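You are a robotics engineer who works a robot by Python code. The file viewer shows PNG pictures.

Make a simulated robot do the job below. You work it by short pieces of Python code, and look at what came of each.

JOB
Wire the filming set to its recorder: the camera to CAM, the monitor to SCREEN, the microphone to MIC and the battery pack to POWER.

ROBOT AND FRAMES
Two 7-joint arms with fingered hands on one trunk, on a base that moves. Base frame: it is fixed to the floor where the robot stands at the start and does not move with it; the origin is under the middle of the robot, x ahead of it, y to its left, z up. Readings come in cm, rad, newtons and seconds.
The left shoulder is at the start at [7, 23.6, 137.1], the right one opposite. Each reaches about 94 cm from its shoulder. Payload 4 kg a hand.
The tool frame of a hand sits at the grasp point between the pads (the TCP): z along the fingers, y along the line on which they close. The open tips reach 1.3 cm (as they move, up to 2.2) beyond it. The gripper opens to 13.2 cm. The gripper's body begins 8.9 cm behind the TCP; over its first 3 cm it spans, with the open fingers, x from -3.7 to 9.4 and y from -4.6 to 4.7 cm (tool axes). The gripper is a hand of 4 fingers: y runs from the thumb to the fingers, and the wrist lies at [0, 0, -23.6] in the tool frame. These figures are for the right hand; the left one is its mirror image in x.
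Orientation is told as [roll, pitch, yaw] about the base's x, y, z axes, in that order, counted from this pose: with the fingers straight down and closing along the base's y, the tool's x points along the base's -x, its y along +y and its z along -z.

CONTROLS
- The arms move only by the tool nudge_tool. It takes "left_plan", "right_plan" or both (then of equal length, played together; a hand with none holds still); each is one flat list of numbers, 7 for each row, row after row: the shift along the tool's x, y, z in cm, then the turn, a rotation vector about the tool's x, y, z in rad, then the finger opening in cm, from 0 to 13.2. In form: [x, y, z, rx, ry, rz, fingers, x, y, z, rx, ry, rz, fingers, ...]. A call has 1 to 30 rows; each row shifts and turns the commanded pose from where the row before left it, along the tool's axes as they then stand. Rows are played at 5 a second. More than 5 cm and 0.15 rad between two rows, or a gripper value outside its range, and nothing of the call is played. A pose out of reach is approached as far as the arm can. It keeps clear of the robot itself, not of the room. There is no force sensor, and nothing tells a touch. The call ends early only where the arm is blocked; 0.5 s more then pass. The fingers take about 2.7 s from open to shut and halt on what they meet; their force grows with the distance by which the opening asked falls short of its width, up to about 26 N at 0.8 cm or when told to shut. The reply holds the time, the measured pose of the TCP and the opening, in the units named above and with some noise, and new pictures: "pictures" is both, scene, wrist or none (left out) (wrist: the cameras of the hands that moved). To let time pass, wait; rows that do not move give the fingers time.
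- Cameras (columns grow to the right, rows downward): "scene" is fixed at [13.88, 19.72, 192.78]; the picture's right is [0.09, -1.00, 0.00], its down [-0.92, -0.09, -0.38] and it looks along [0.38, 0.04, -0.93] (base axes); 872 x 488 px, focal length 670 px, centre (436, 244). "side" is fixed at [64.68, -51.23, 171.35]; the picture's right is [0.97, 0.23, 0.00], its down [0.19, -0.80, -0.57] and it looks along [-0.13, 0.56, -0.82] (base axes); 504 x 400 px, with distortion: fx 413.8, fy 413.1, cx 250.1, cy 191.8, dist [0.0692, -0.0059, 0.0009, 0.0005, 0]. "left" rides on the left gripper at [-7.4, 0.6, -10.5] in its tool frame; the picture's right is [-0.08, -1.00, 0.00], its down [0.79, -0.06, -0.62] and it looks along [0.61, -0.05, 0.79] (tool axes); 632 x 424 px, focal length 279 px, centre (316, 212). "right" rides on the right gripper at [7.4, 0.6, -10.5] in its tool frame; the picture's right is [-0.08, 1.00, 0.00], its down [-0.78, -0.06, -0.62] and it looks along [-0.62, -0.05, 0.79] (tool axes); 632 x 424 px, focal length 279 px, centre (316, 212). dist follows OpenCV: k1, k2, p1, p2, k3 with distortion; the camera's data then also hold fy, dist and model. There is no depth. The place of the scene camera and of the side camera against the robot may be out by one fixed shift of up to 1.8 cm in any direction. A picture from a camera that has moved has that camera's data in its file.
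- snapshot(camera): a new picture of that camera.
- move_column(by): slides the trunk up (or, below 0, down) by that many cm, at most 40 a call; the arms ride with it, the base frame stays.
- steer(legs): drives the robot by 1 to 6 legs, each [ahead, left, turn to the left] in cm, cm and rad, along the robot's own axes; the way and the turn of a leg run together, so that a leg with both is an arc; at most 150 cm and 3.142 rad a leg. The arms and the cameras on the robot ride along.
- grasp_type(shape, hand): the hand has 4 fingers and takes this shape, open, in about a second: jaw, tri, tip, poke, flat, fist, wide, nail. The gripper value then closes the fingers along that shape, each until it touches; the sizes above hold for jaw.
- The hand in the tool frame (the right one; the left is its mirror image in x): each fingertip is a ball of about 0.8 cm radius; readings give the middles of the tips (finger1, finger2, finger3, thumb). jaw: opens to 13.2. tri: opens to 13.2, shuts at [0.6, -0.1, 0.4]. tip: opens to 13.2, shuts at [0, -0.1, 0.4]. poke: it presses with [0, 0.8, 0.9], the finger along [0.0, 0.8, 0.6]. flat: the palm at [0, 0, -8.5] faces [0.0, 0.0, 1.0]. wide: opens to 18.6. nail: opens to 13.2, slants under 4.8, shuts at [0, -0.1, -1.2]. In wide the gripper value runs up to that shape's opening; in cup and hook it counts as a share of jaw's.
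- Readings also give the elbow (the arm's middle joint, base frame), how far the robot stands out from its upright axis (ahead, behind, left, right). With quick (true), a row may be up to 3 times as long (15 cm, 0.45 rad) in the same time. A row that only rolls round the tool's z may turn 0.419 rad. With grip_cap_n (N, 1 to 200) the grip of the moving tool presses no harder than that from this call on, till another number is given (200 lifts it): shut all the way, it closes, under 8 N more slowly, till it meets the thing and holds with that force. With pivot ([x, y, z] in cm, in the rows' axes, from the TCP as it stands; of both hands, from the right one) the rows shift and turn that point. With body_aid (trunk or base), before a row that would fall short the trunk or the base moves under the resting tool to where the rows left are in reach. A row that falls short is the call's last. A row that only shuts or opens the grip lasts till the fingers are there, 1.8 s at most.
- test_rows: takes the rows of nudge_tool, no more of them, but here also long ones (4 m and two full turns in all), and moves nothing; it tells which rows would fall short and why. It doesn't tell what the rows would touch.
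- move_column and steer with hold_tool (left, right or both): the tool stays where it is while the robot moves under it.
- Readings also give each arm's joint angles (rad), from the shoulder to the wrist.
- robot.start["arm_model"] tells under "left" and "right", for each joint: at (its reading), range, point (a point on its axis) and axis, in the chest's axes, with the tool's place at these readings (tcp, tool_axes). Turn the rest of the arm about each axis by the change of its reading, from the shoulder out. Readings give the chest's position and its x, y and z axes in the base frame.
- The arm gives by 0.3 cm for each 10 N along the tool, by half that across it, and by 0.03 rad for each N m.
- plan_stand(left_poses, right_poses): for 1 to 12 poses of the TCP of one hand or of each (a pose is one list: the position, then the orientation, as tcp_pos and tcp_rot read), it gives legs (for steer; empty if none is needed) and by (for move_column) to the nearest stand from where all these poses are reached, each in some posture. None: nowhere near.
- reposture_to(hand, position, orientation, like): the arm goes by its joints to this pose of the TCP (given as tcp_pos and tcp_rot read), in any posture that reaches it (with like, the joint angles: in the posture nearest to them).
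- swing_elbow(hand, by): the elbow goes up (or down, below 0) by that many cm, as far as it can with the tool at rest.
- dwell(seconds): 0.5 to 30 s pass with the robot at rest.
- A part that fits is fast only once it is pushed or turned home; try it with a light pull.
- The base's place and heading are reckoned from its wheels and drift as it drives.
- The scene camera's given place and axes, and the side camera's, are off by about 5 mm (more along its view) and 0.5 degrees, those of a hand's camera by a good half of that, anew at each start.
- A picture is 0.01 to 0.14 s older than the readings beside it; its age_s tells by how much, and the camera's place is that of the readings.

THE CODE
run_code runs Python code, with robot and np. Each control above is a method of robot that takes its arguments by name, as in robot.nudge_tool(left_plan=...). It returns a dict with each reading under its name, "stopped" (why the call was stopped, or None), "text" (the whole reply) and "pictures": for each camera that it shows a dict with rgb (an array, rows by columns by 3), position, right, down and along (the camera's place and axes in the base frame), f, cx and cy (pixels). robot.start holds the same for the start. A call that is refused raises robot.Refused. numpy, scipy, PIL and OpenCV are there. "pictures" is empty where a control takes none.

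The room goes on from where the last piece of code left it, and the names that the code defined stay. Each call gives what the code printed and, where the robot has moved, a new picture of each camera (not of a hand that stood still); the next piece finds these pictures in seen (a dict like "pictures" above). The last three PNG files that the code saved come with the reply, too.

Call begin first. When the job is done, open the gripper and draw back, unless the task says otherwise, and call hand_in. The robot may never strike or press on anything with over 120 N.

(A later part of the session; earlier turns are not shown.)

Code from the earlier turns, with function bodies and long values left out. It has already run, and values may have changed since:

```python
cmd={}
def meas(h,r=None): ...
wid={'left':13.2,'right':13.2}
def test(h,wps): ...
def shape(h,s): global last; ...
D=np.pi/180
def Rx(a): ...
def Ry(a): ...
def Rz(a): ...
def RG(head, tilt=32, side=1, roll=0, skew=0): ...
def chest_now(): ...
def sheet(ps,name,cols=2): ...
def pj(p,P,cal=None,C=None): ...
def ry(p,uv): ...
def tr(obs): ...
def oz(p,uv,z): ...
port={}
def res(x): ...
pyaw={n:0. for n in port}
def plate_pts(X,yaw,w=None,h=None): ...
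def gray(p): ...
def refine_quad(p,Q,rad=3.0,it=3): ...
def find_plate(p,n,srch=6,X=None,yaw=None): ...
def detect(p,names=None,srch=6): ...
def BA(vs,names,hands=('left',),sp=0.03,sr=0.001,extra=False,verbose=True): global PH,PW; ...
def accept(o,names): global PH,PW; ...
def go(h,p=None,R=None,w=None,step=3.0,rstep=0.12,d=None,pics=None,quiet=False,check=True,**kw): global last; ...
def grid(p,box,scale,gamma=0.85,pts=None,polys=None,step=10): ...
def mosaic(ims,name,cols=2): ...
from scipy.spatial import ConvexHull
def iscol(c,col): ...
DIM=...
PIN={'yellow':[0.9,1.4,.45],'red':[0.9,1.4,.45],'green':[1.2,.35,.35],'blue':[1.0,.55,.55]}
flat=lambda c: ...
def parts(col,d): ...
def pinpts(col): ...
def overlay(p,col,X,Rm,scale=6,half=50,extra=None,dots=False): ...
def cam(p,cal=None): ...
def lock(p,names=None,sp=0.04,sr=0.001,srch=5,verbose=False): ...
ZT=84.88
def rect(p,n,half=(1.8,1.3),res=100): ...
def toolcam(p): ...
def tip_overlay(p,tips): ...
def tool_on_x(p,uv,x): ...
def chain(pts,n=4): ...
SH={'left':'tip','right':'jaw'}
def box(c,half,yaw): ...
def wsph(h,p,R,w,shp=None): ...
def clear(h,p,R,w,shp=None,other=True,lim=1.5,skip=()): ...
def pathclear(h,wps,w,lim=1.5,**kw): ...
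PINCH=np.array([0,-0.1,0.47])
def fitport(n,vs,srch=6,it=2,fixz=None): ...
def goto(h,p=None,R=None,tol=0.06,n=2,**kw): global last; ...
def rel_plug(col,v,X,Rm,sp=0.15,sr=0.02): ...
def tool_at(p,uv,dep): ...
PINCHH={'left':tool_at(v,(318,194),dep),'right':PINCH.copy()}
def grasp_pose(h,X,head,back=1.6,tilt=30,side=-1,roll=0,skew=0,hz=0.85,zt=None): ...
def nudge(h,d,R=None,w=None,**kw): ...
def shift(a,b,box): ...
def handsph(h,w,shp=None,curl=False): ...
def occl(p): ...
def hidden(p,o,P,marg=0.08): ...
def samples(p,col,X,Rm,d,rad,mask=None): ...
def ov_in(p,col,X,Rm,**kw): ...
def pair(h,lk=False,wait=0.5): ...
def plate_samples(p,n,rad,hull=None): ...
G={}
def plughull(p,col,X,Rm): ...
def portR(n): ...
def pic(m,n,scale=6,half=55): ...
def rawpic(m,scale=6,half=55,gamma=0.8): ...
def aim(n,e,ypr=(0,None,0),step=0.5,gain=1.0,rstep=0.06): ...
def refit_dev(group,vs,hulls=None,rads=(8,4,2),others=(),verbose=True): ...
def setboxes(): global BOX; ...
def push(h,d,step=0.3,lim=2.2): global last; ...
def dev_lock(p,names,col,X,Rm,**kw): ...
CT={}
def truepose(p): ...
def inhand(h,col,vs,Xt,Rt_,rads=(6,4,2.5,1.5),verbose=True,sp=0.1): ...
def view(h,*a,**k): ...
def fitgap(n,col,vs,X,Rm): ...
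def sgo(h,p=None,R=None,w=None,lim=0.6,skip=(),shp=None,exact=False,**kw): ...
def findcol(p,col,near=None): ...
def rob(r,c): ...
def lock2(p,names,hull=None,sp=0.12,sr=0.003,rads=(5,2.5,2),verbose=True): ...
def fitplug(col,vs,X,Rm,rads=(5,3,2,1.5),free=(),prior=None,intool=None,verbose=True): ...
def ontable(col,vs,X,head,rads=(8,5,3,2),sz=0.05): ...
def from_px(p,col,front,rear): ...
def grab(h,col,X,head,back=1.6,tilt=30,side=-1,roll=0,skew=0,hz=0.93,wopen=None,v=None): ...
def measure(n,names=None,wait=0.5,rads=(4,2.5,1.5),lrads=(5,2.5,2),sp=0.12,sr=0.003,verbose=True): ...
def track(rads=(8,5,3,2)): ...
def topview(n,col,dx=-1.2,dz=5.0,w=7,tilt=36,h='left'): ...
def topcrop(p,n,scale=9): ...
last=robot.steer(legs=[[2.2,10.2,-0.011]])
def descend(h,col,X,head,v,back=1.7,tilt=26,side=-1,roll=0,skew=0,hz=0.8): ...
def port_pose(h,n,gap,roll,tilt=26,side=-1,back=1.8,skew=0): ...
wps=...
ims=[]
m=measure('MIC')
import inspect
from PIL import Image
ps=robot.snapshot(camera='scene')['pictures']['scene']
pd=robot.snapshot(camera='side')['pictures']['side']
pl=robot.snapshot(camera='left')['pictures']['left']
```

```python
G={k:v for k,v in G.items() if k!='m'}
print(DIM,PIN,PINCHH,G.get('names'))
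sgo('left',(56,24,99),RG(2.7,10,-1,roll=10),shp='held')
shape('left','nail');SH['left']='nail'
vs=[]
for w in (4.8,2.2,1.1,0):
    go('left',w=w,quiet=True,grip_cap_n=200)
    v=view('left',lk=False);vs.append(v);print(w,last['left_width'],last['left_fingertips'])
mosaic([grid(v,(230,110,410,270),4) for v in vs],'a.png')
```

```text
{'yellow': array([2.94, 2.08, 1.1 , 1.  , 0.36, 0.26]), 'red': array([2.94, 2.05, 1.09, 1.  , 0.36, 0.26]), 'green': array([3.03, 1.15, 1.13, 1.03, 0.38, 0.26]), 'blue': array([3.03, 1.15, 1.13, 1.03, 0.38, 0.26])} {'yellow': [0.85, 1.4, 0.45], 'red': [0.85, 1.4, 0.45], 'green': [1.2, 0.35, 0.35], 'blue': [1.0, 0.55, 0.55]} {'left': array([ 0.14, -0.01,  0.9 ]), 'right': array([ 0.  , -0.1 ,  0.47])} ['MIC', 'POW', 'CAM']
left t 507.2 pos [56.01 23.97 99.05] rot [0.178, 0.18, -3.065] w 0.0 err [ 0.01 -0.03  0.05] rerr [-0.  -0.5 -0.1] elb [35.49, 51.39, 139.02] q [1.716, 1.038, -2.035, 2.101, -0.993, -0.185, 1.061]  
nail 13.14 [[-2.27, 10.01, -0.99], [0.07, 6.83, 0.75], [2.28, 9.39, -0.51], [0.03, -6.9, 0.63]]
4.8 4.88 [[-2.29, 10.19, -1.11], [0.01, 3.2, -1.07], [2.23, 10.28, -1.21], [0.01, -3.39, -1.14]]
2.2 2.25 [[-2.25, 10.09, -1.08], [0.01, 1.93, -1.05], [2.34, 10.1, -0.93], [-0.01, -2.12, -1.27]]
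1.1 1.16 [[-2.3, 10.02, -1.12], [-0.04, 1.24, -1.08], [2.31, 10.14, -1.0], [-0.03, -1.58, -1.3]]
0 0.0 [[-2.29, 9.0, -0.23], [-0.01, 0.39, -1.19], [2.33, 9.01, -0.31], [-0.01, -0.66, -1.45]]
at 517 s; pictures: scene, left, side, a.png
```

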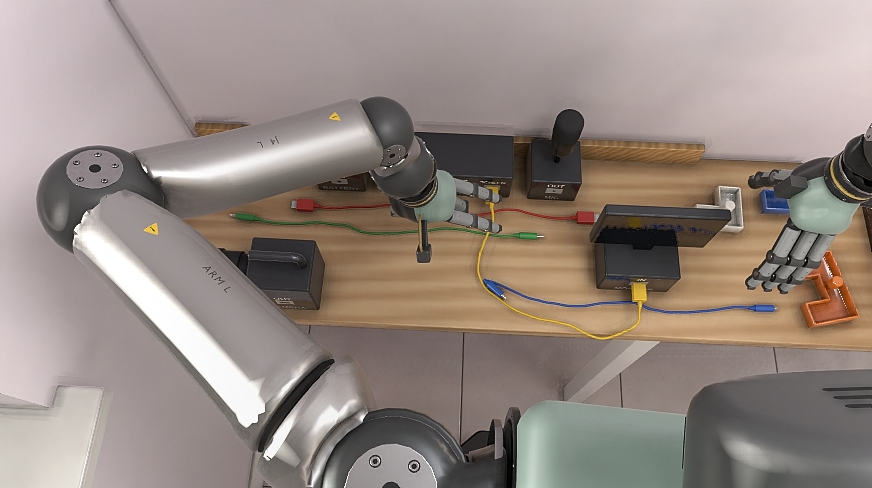

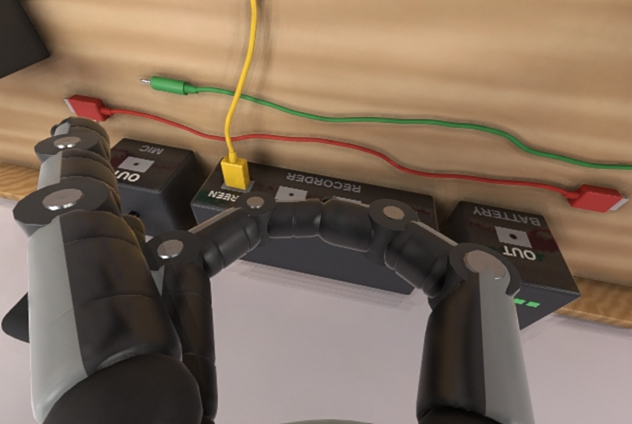

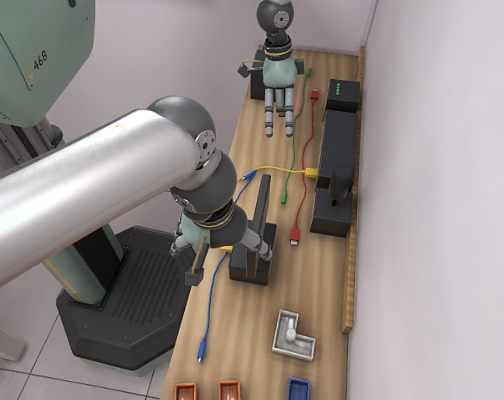

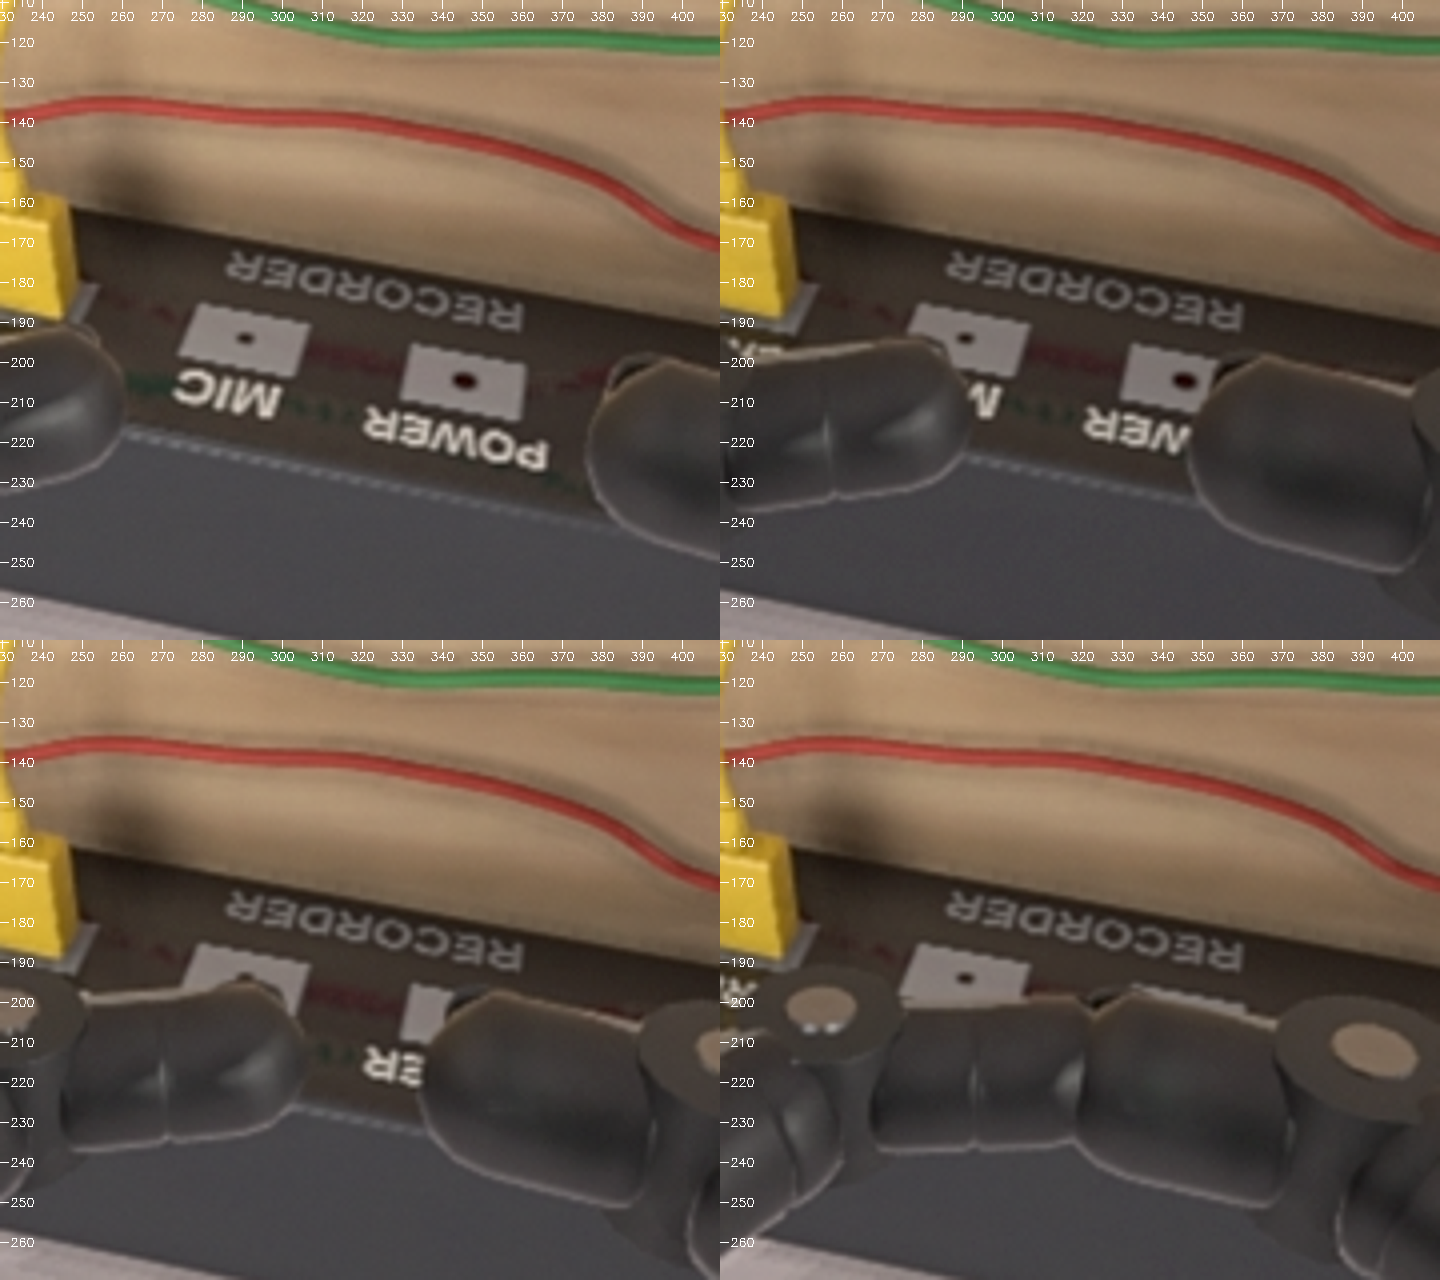

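```python
OFF={h:PINCHH[h]-PINCH for h in PINCHH};print(OFF,PINCH)
PIN0={'tip':PINCH.copy(),'nail':np.array([0,-0.12,-1.19]),'jaw':PINCH.copy()}
v=vs[-1];o,Rc=CT['left']
def px2tool(uv,x=-0.9):
    d=Rc@np.array([(uv[0]-v['cx'])/v['f'],(uv[1]-v['cy'])/v['f'],1]);s=(x+OFF['left'][0]-o[0])/d[0];return o+s*d-OFF['left']
for uv in [(255,202),(171,248),(393,212),(485,263)]: print(px2tool(uv))
_hs=handsph
def handsph(h,w,shp=None,curl=False):
    shp=shp or SH[h];sx=1 if h=='right' else -1;S_=[];lab=[]
    def add(n,L): S_.extend(L);lab.extend([n]*len(L))
    def fing(x,w): return chain([((x,w/2+.78,.5),.8),((x,w/2+2.45-0.19*max(0,w-3.4),-1.0-.08*max(0,w-3.4)),.9),((x,4+.28*w-.1*max(0,w-3.4),-4.2),1.15),((x,3,-9),1.2)])
    if SH[h]=='nail':
        add('f2',chain([((0,w/2+.72,-1.08),.8),((0,w/2+2.85,-1.5),.9),((0,5.6+.3*w,-3.8),1.15),((0,3,-9),1.2)]))
        add('th',chain([((0,-w/2-.98,-1.3),.9),((0,-w/2-3.0,-1.8),1.0),((0,-5.7-.3*w,-4.0),1.25),((0,-2.6,-8.5),1.3)]))
    else:
        add('f2',fing(0,w))
        add('th',chain([((0,-w/2-.88,.4),.9),((0,-w/2-1.8+.1*max(0,w-3.4),-1.3),.95),((0,-4.1-.27*w+.07*max(0,w-3.4),-4.1),1.25),((0,-2.6,-8.5),1.3)]))
    for n,x in(('f1',2.3*sx),('f3',-2.3*sx)):
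        if shp in('tip','nail'): add(n,chain([((x,10.3,-1.1),.8),((x,8.8,-3),.9),((x,6.5,-5.6),1.1),((x,3,-9),1.2)]))
        elif shp=='held' and SH[h]=='nail': add(n,chain([((x,9,-.25),.8),((x,8.2,-2.4),.9),((x,6.2,-5.4),1.1),((x,3,-9),1.2)]))
        elif shp=='held': add(n,fing(x,13.6))
        else: add(n,fing(x,w))
    add('palm',[np.r_[x,y,z,2.2] for x in(-1.8,1.8) for y in(-2.5,0,2.5) for z in(-10.8,-13)])
    add('wrist',[np.r_[0,0,z,4.6] for z in(-16,-20,-24)]+[np.r_[-5*sx,0,-14,2]])
    add('cam',[np.r_[8*sx,.6,-11.3,2.0],np.r_[6*sx,.6,-13.5,1.6],np.r_[8.5*sx,.6,-14,1.3]])
    S_=np.array(S_);S_[:,:3]+=OFF[h]
    return S_,np.array(lab)
def setshape(h,s,do=True):
    if do: shape(h,s)
    SH[h]=s;PINCHH[h]=PIN0[s]+OFF[h]
setshape('left','nail',False)
gp,gR=grasp_pose('left',(58.5,57,0),92,1.7,0,-1,hz=0.85);print(gp,clear('left',gp,gR,2.2))
for tilt in (0,12):
  for roll in (30,35,40,45):
    p,R=port_pose('left','MIC',0,roll,tilt=tilt);print(tilt,roll,clear('left',p,R,1.0,shp='held',lim=1.0))
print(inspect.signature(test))
wps=[((57,40,100),RG(50,0,-1)),(gp+[0,0,14],gR),(gp+[0,0,4],gR)]
print(pathclear('left',wps,2.2));print(test('left',wps))
```

```text
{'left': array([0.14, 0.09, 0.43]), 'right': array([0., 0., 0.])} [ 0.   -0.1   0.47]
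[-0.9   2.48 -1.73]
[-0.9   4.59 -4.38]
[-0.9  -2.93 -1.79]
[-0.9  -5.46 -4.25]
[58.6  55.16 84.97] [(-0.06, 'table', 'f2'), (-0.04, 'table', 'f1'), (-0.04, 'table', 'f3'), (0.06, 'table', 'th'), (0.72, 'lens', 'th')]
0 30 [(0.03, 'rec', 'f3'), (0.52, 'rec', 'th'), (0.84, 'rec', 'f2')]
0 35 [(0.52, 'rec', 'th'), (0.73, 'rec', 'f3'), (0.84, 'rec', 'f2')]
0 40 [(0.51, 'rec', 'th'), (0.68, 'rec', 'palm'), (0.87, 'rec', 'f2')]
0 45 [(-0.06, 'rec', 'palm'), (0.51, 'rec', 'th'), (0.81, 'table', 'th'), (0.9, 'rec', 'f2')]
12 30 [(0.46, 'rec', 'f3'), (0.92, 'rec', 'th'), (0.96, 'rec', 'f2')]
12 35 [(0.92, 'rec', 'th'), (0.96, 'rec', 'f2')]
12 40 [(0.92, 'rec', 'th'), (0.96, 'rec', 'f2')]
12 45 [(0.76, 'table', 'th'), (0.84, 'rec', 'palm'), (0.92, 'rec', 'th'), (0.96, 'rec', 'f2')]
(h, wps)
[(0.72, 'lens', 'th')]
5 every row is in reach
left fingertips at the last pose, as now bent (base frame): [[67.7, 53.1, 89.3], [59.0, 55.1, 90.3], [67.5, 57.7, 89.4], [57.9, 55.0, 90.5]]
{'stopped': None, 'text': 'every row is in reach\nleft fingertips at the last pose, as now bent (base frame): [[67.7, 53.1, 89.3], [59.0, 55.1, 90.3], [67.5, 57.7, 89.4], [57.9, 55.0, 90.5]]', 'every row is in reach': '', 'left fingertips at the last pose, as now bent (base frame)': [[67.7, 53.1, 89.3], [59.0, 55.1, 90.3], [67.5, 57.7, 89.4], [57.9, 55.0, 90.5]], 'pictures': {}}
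at 517 s; pictures: scene, side
```

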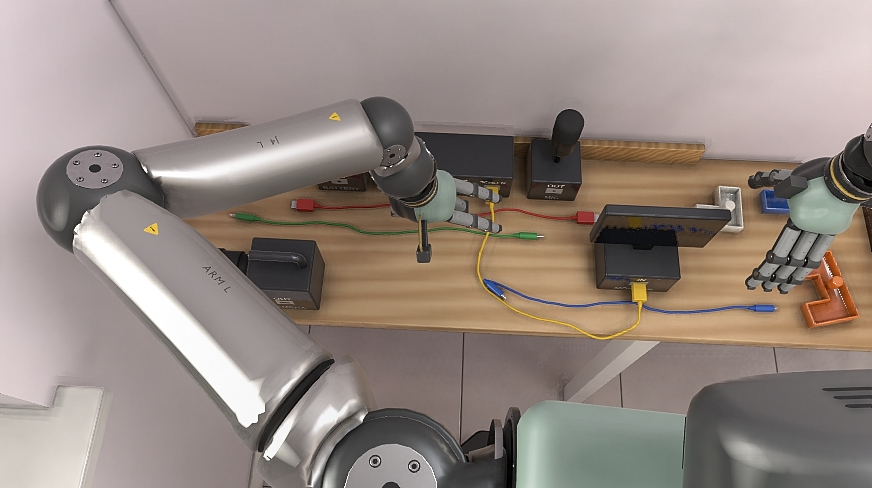

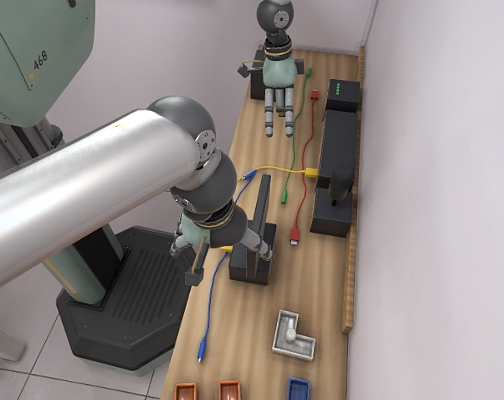

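```python
go('left',(57,40,101),RG(50,0,-1),w=2.2,quiet=True)
sgo('left',gp+[0.5,0,11],gR,w=2.2)
v=view('left',lk=False)
Image.fromarray(v['rgb']).resize((1264,848),Image.LANCZOS).save('a.png')
print(pj(v,np.array([[58.5,57,ZT+.6]])))
```

```text
left t 521.0 pos [59.05 55.08 96.01] rot [0.001, -0.001, -1.534] w 2.2 err [-0.05 -0.08  0.04] rerr [-0.1 -0.1  0.1] elb [31.77, 53.8, 137.41] q [1.655, 1.161, -2.042, 1.299, -1.192, 0.134, 1.773]  
[[321.99 142.35]]
at 521 s; pictures: scene, left, side, a.png
```

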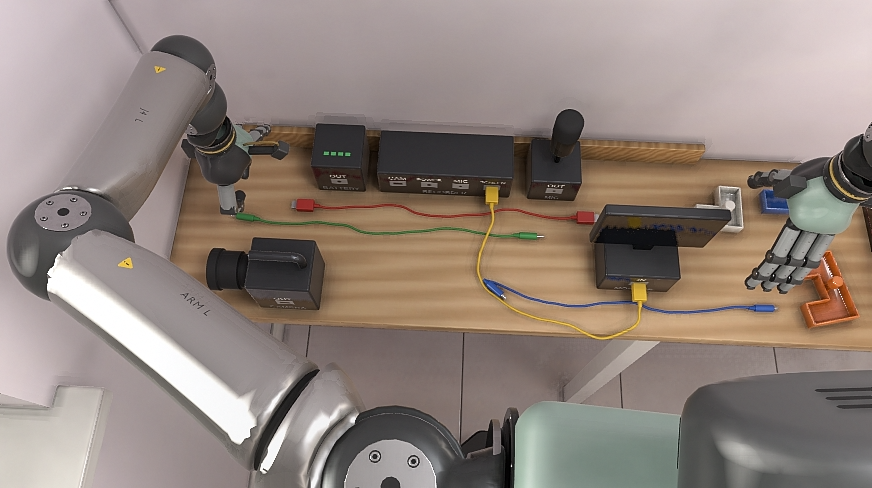

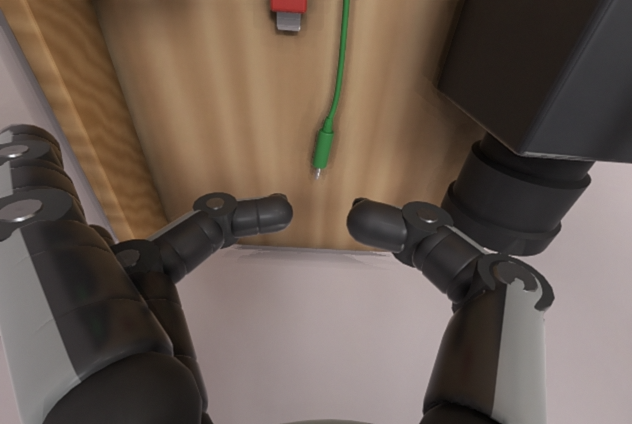

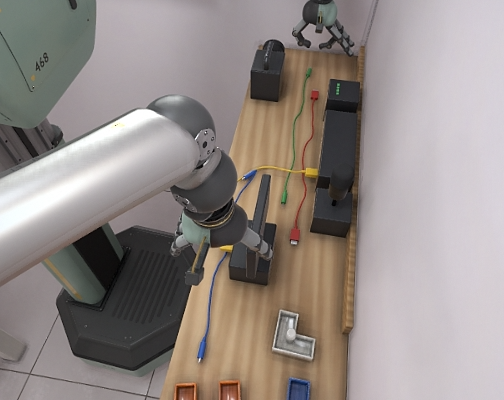

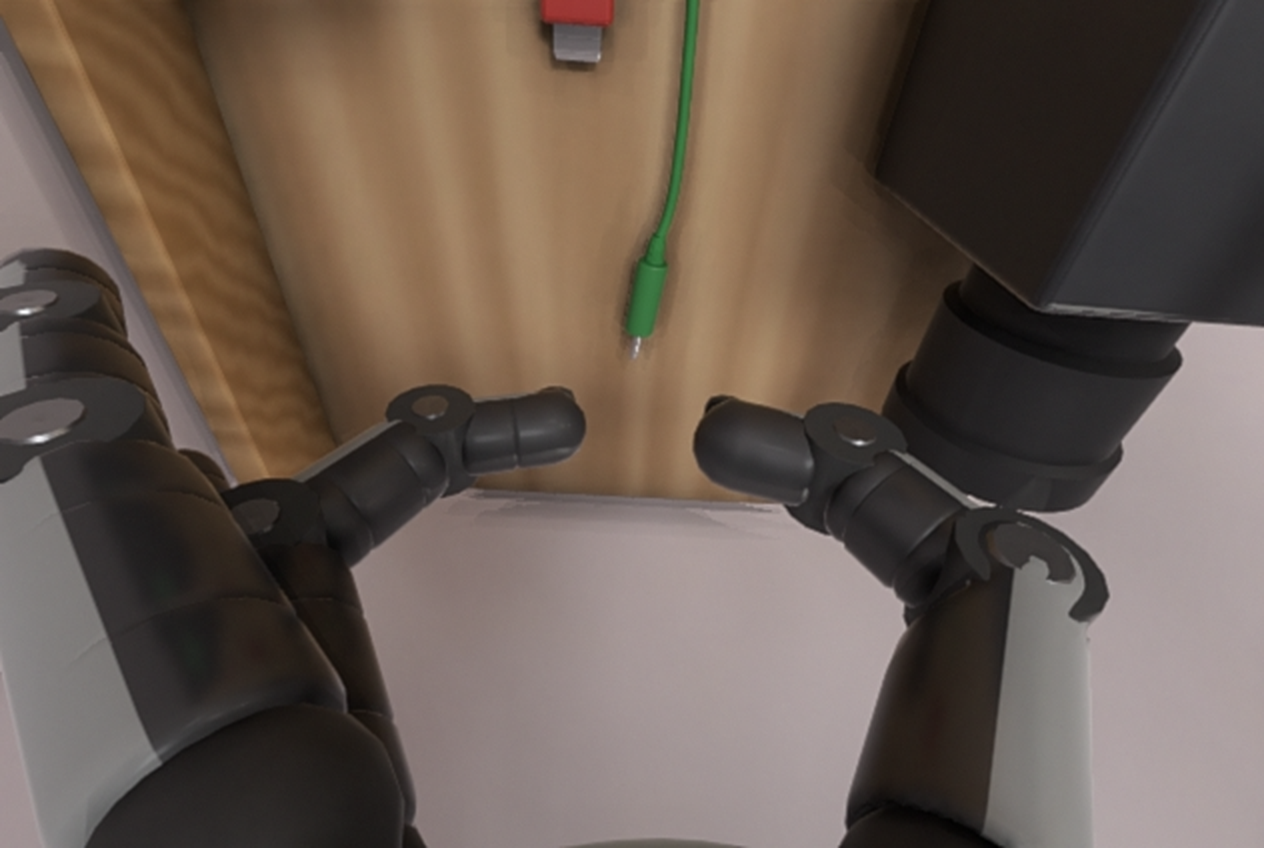

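```python
X,hd=from_px(v,'green',(320,167),(326,132));print(X,hd)
X,hd=ontable('green',[v],X,hd)
gp,gR=grasp_pose('left',X,hd,1.7,0,-1,hz=0.85);print(gp,clear('left',gp,gR,2.2))
# lens outline check
def boxpoly(p,n):
    c,hf,Rb=BOX[n];P=c+(np.array([[a,b,d] for a in(-1,1) for b in(-1,1) for d in(-1,1)])*hf)@Rb.T;uv=pj(p,P);return uv[ConvexHull(uv).vertices]
mosaic([overlay(v,'green',X,Rz(hd),scale=6,half=40),grid(v,(380,0,632,300),3,polys=[(boxpoly(v,'lens'),(0,255,255)),(boxpoly(v,'cam'),(255,0,255))],step=20)],'a.png')
```

```text
[58.39 59.14 85.58] 88.53242164155215
green X [58.49 59.   85.47] ypr [86.32 -0.05 -0.  ] n [73] med|r| 0.17 
[58.4  57.16 84.97] [(-0.06, 'table', 'f2'), (-0.04, 'table', 'f1'), (-0.04, 'table', 'f3'), (0.06, 'table', 'th'), (0.65, 'lens', 'th')]
at 521 s; pictures: a.png
```

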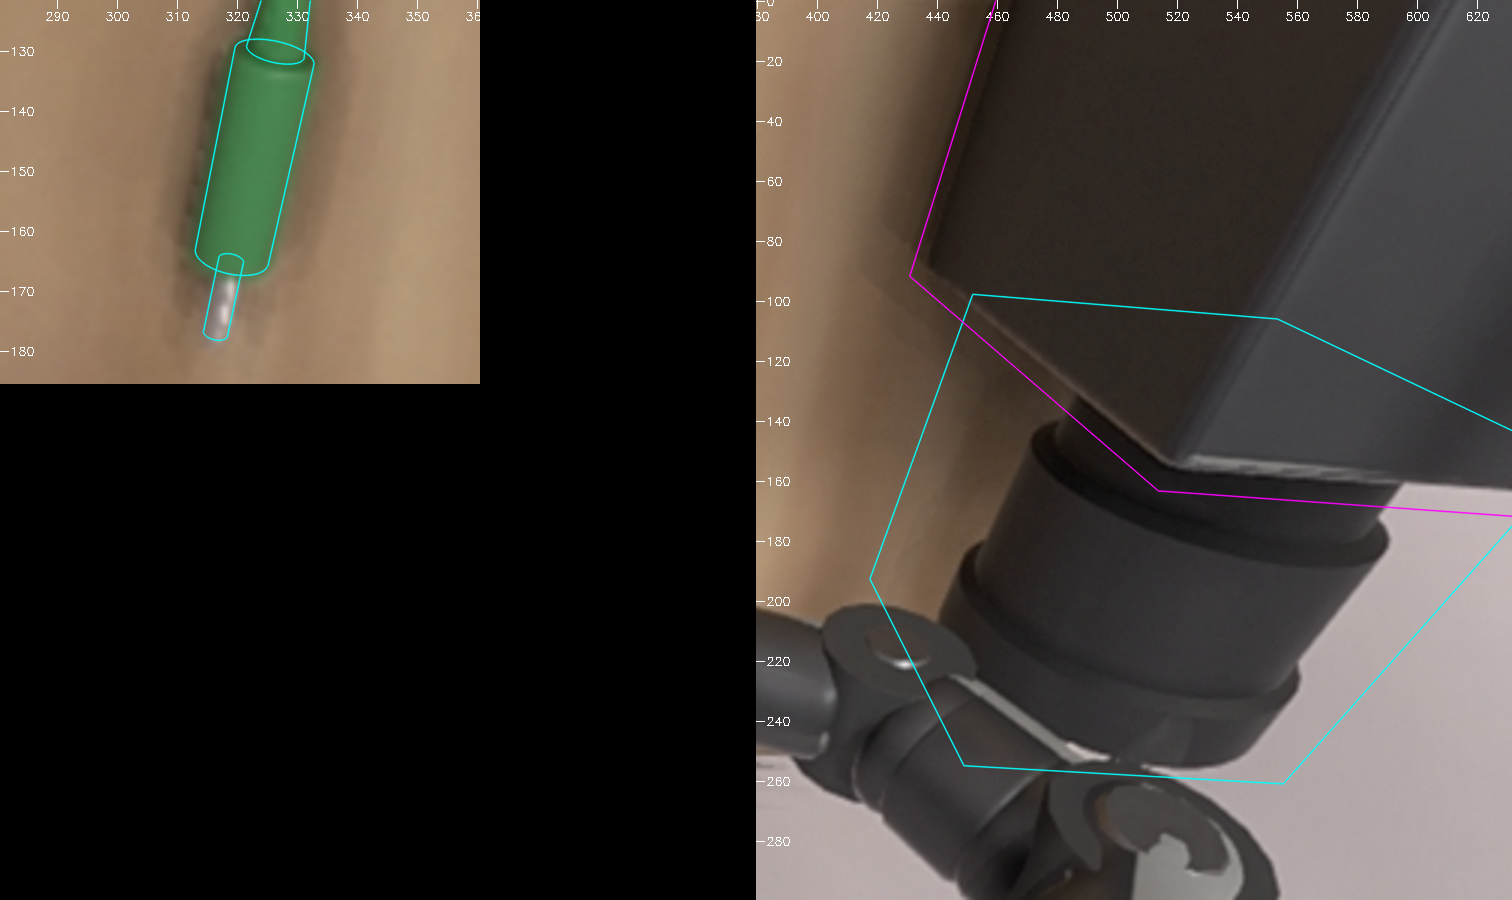

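```python
go('left',gp+[0.2,0,9],gR,quiet=True);go('left',gp+[0,0,2.5],gR,step=1.5)
v=view('left',lk=False);X,hd=ontable('green',[v],X,hd)
v1,e,h1=descend('left','green',X,hd,v,back=1.7,tilt=0,side=-1,hz=1.0)
print(last['left_fingertips'],last['left_width'])
ims=[grid(v1,(230,130,410,290),4)]
for k in range(2):
    push('left',(0,0,-0.25));v2=view('left',lk=False);t,Rt=truepose(v2);X1,h1=ontable('green',[v2],X,hd,rads=(5,3,2))
    print('pinch in plug',Rz(h1).T@(t+Rt@PINCHH['left']-X1),'lag',meas('left')[0]-cmd['left'][0],last['left_fingertips'],last['left_width'])
ims.append(grid(v2,(230,130,410,290),4));mosaic(ims,'a.png')
```

```text
left t 524.2 pos [58.6  56.9  87.55] rot [0.0, -0.003, -1.636] w 2.2 err [ 0.2  -0.26  0.08] rerr [-0.2  0.  -0.1] elb [33.34, 52.28, 133.67] q [1.445, 1.087, -2.054, 1.133, -0.993, 0.185, 1.63]  
green X [58.58 59.05 85.46] ypr [86.64 -0.01 -0.  ] n [107] med|r| 0.15 
green X [58.45 59.13 85.42] ypr [86.21  0.19 -0.  ] n [122] med|r| 0.22 
pinch in plug [-1.59  0.01  0.31] lag [0.03 0.04 0.01]
[[-2.3, 10.23, -1.14], [-0.03, 1.93, -1.11], [2.29, 10.08, -0.89], [0.12, -2.08, -1.35]] 2.2
green X [58.54 58.96 85.37] ypr [86.21 -0.06  0.  ] n [123] med|r| 0.27 
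pinch in plug [-1.58  0.08  0.03] lag [0.03 0.02 0.1 ] [[-2.3, 10.23, -1.14], [-0.03, 1.93, -1.11], [2.29, 10.08, -0.89], [0.12, -2.08, -1.35]] 2.2
green X [58.52 58.93 85.39] ypr [86.27  0.06 -0.  ] n [123] med|r| 0.23 
pinch in plug [-1.61  0.04 -0.  ] lag [ 0.07 -0.11  0.2 ] [[-2.3, 10.23, -1.14], [-0.03, 1.93, -1.11], [2.2, 10.3, -1.19], [0.12, -2.08, -1.35]] 2.19
at 529 s; pictures: scene, left, side, a.png
```

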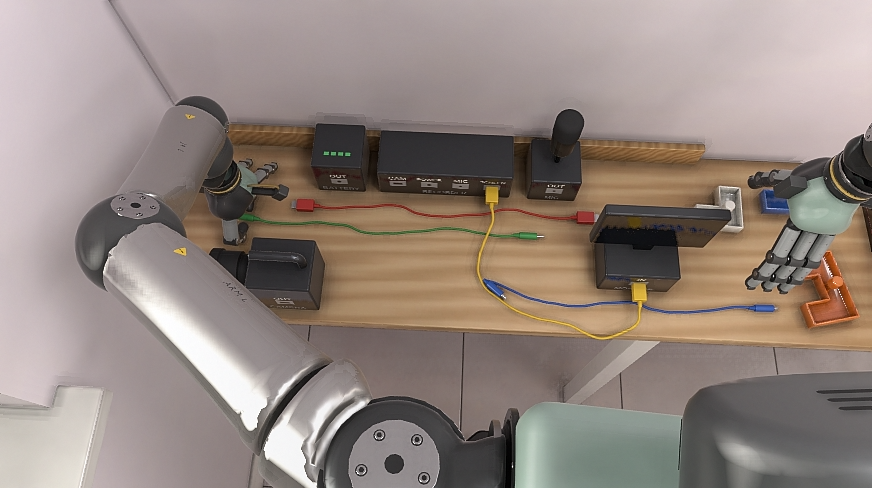

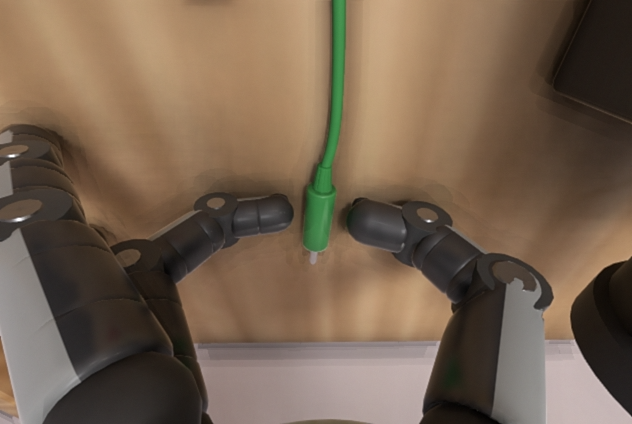

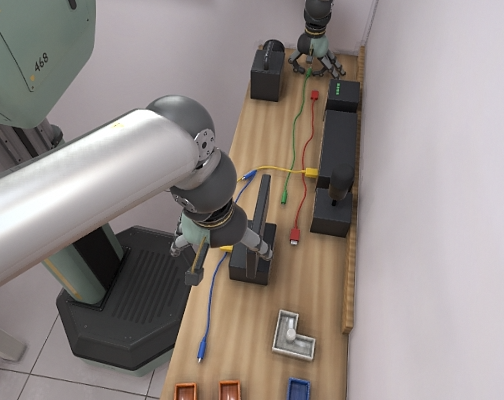

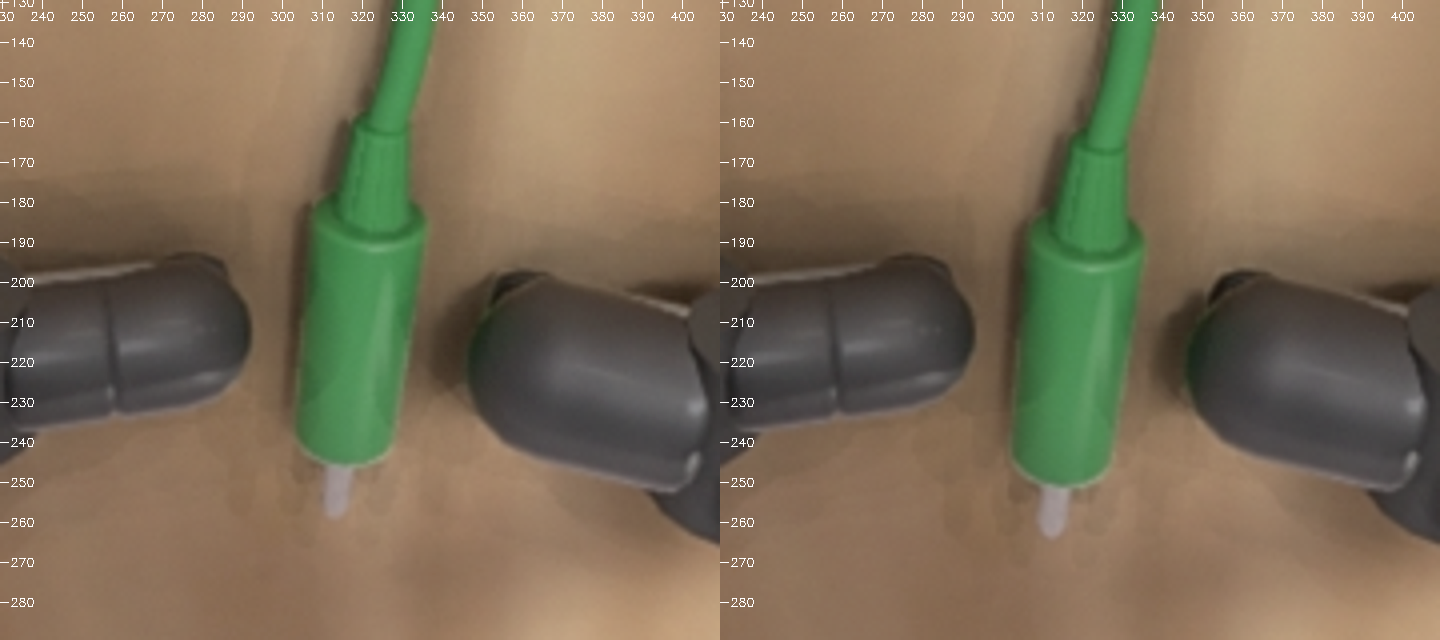

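```python
def rep(h='left'):
    print('t %.1f'%last['time_s'],'lag',meas(h)[0]-cmd[h][0],'tips',last[h+'_fingertips'],'w',last[h+'_width'])
def pin_in(v,h='left'):
    G['X'],G['R']=inhand(h,G['col'],[v],G['X'],G['R'],rads=(6,4,2.5,1.5))
ims=[]
push('left',(0,0,-0.2));v2=view('left',lk=False);t,Rt=truepose(v2);X1,h1=ontable('green',[v2],X,hd,rads=(5,3,2))
print('pinch in plug',Rz(h1).T@(t+Rt@PINCHH['left']-X1));rep();ims.append(grid(v2,(230,130,410,290),4))
G.update(X=Rt.T@(X1-t),R=Rt.T@Rz(h1))
last=robot.nudge_tool(left_plan=[0,0,0,0,0,0,0],grip_cap_n=5);wid['left']=0;rep()
v3=view('left',lk=False);rep();pin_in(v3);ims.append(grid(v3,(230,130,410,290),4))
mosaic(ims,'a.png')
```

```text
green X [58.53 58.92 85.39] ypr [86.17  0.15 -0.  ] n [123] med|r| 0.26 
pinch in plug [-1.6   0.03 -0.02]
t 529.5 lag [ 0.09 -0.12  0.38] tips [[-2.3, 10.23, -1.14], [-0.03, 1.93, -1.11], [2.2, 10.3, -1.19], [0.12, -2.08, -1.35]] w 2.23
t 530.2 lag [ 0.09 -0.1   0.4 ] tips [[-2.3, 10.23, -1.14], [-0.03, 1.22, -1.12], [2.2, 10.3, -1.19], [-0.02, -1.62, -1.33]] w 1.33
t 530.8 lag [ 0.26 -0.18  0.48] tips [[-2.37, 9.96, -0.95], [-0.03, 1.0, -1.23], [2.3, 10.07, -1.0], [0.04, -1.65, -1.42]] w 0.99
tip [58.68 60.42 85.34] ypr [86.05 -0.34 -0.34] pinch in plug [-1.76 -0.21  0.05] n [96]
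at 531 s; pictures: scene, left, side, a.png
```

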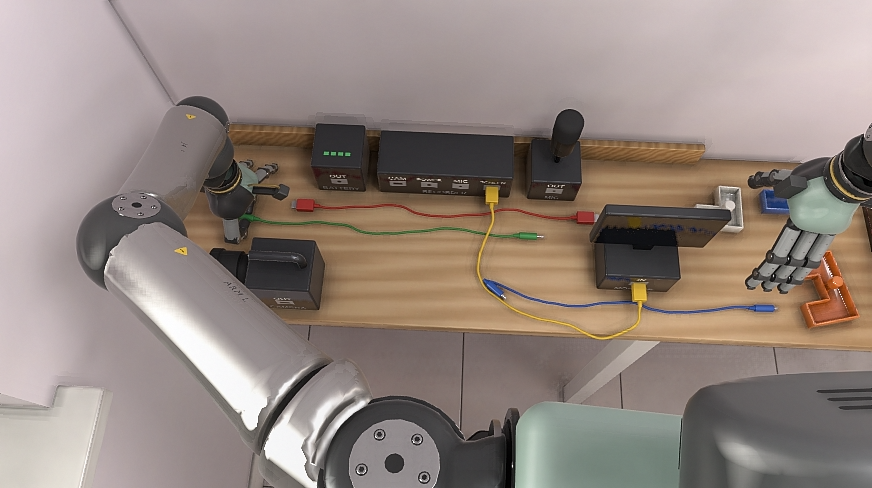

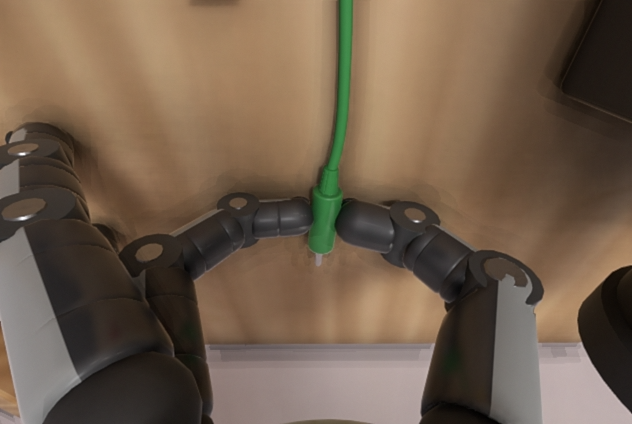

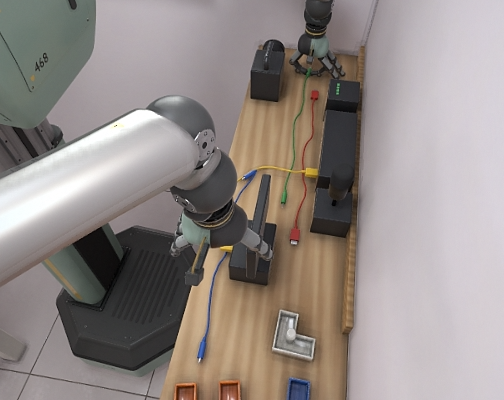

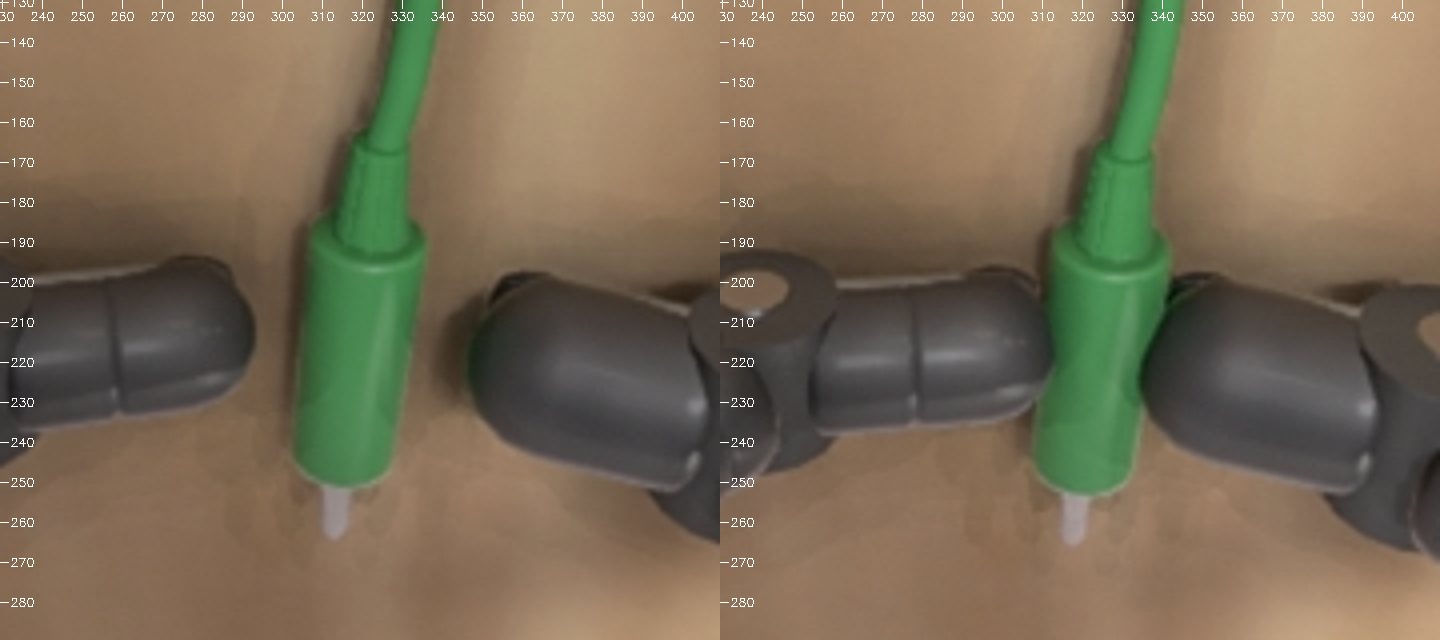

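```python
push('left',(0,0,2.4),step=0.8);ims=[]
for wt in (0.5,2,3,4):
    v3=view('left',lk=False,wait=wt);rep();pin_in(v3);ims.append(grid(v3,(230,130,410,290),4))
mosaic(ims,'a.png')
```

```text
t 532.5 lag [ 0.1  -0.19  0.13] tips [[-2.32, 8.95, -0.22], [0.07, 0.99, -1.07], [2.35, 9.17, -0.34], [0.01, -1.52, -1.39]] w 0.73
tip [58.32 60.4  87.44] ypr [86.82  1.36  0.04] pinch in plug [-1.65 -0.19 -0.01] n [89]
t 534.5 lag [ 0.12 -0.21  0.19] tips [[-2.32, 8.95, -0.22], [0.07, 0.99, -1.07], [2.35, 9.17, -0.34], [0.01, -1.52, -1.39]] w 0.73
tip [58.35 60.4  87.49] ypr [86.74  0.98  0.02] pinch in plug [-1.66 -0.19  0.02] n [89]
t 537.5 lag [ 0.12 -0.21  0.18] tips [[-2.32, 8.95, -0.22], [0.07, 0.99, -1.07], [2.35, 9.17, -0.34], [0.01, -1.52, -1.39]] w 0.73
tip [58.35 60.4  87.49] ypr [86.73  0.88  0.01] pinch in plug [-1.67 -0.19  0.02] n [88]
t 541.5 lag [ 0.12 -0.21  0.18] tips [[-2.32, 8.95, -0.22], [0.07, 0.99, -1.07], [2.35, 9.17, -0.34], [0.01, -1.52, -1.39]] w 0.73
tip [58.35 60.41 87.48] ypr [86.73  0.83 -0.  ] pinch in plug [-1.67 -0.19  0.03] n [87]
at 541 s; pictures: scene, left, side, a.png
```

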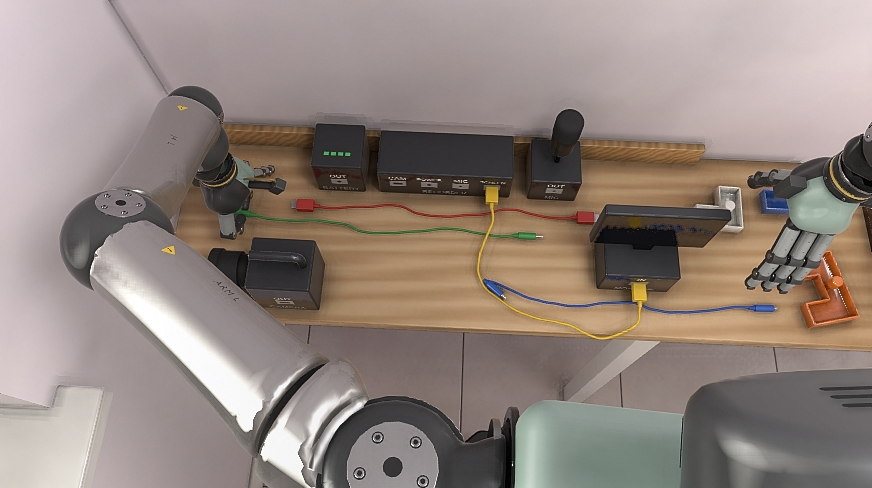

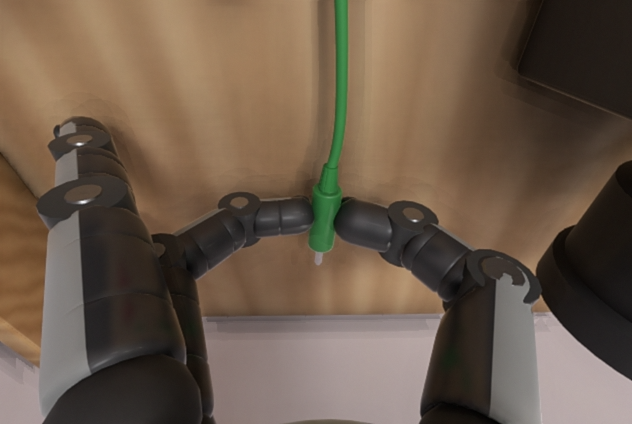

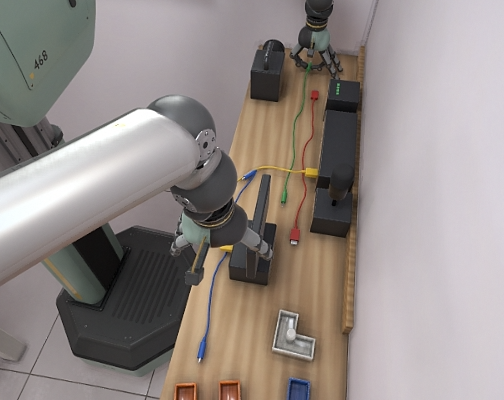

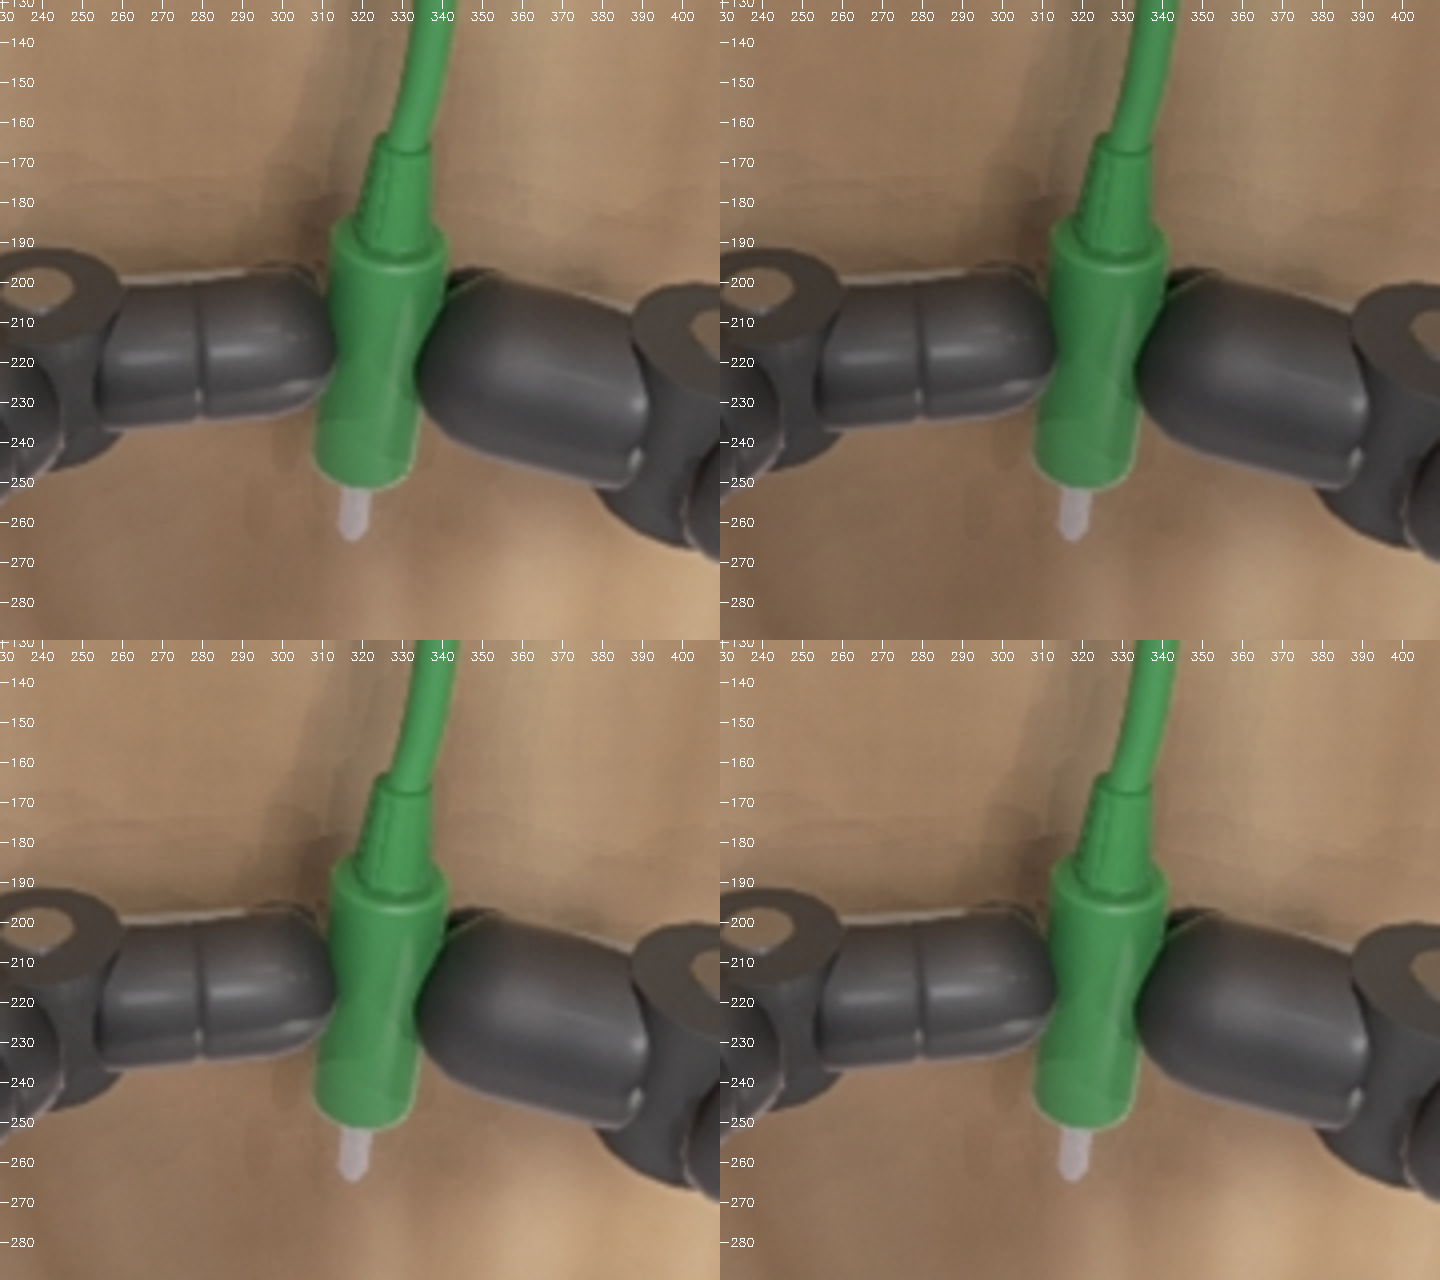

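```python
def held_pose(Xw,head,roll=0,pitch=0):
    Rp=Rz(head)@Ry(pitch)@Rx(-roll);R=Rp@G['R'].T;return np.array(Xw,float)-R@G['X'],R
def hport(n,gap,roll,dz=0):
    return held_pose(port[n]+portR(n)@[-gap,0,dz],pyaw[n]/D,roll)
def gripok(wmin=0.45):
    p=view(G['h'],lk=False,wait=0);G['X'],G['R']=inhand(G['h'],G['col'],[p],G['X'],G['R'],rads=(8,5,3,2))
    w=last[G['h']+'_width'];print('   w',w,'t',last['time_s'])
    if w<wmin or len(p['ss'])<25: raise RuntimeError('grip lost?')
    return p
def carry(wps,lim=0.6,wmin=0.45,step=1.5,rstep=0.08,skip=()):
    h=G['h'];c=pathclear(h,wps,last[h+'_width'],lim=lim,shp='held',skip=skip)
    if c: raise RuntimeError('clearance %s'%c)
    ps=[]
    for p,R in wps:
        go(h,p,R,step=step,rstep=rstep,quiet=True);ps.append(gripok(wmin))
    return ps
wps=[held_pose((59,57,93),80),held_pose((59.5,51,96.5),60,5),held_pose((60,42,95),30,15),held_pose((60,31,92.5),8,30),hport('MIC',4.0,35,0.3)]
print(pathclear('left',wps,0.8,shp='held'));test('left',wps)
ps=carry(wps);sheet(ps,'a.png',3)
```

```text
[(0.17, 'bat', 'f1'), (0.75, 'table', 'f1'), (0.76, 'table', 'f3'), (1.09, 'lens', 'th')]
6 every row is in reach
left fingertips at the last pose, as now bent (base frame): [[58.8, 12.3, 94.1], [60.8, 19.5, 90.3], [63.4, 12.5, 94.3], [60.7, 21.6, 89.0]]
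Traceback (most recent call last):
  File "code100", line 19, in <module>
    ps=carry(wps);sheet(ps,'a.png',3)
  File "code100", line 12, in carry
    if c: raise RuntimeError('clearance %s'%c)
          ^^^^^^^^^^^^^^^^^^^^^^^^^^^^^^^^^^^^
RuntimeError: clearance [(0.17, 'bat', 'f1')]
at 541 s; pictures: scene, side
```

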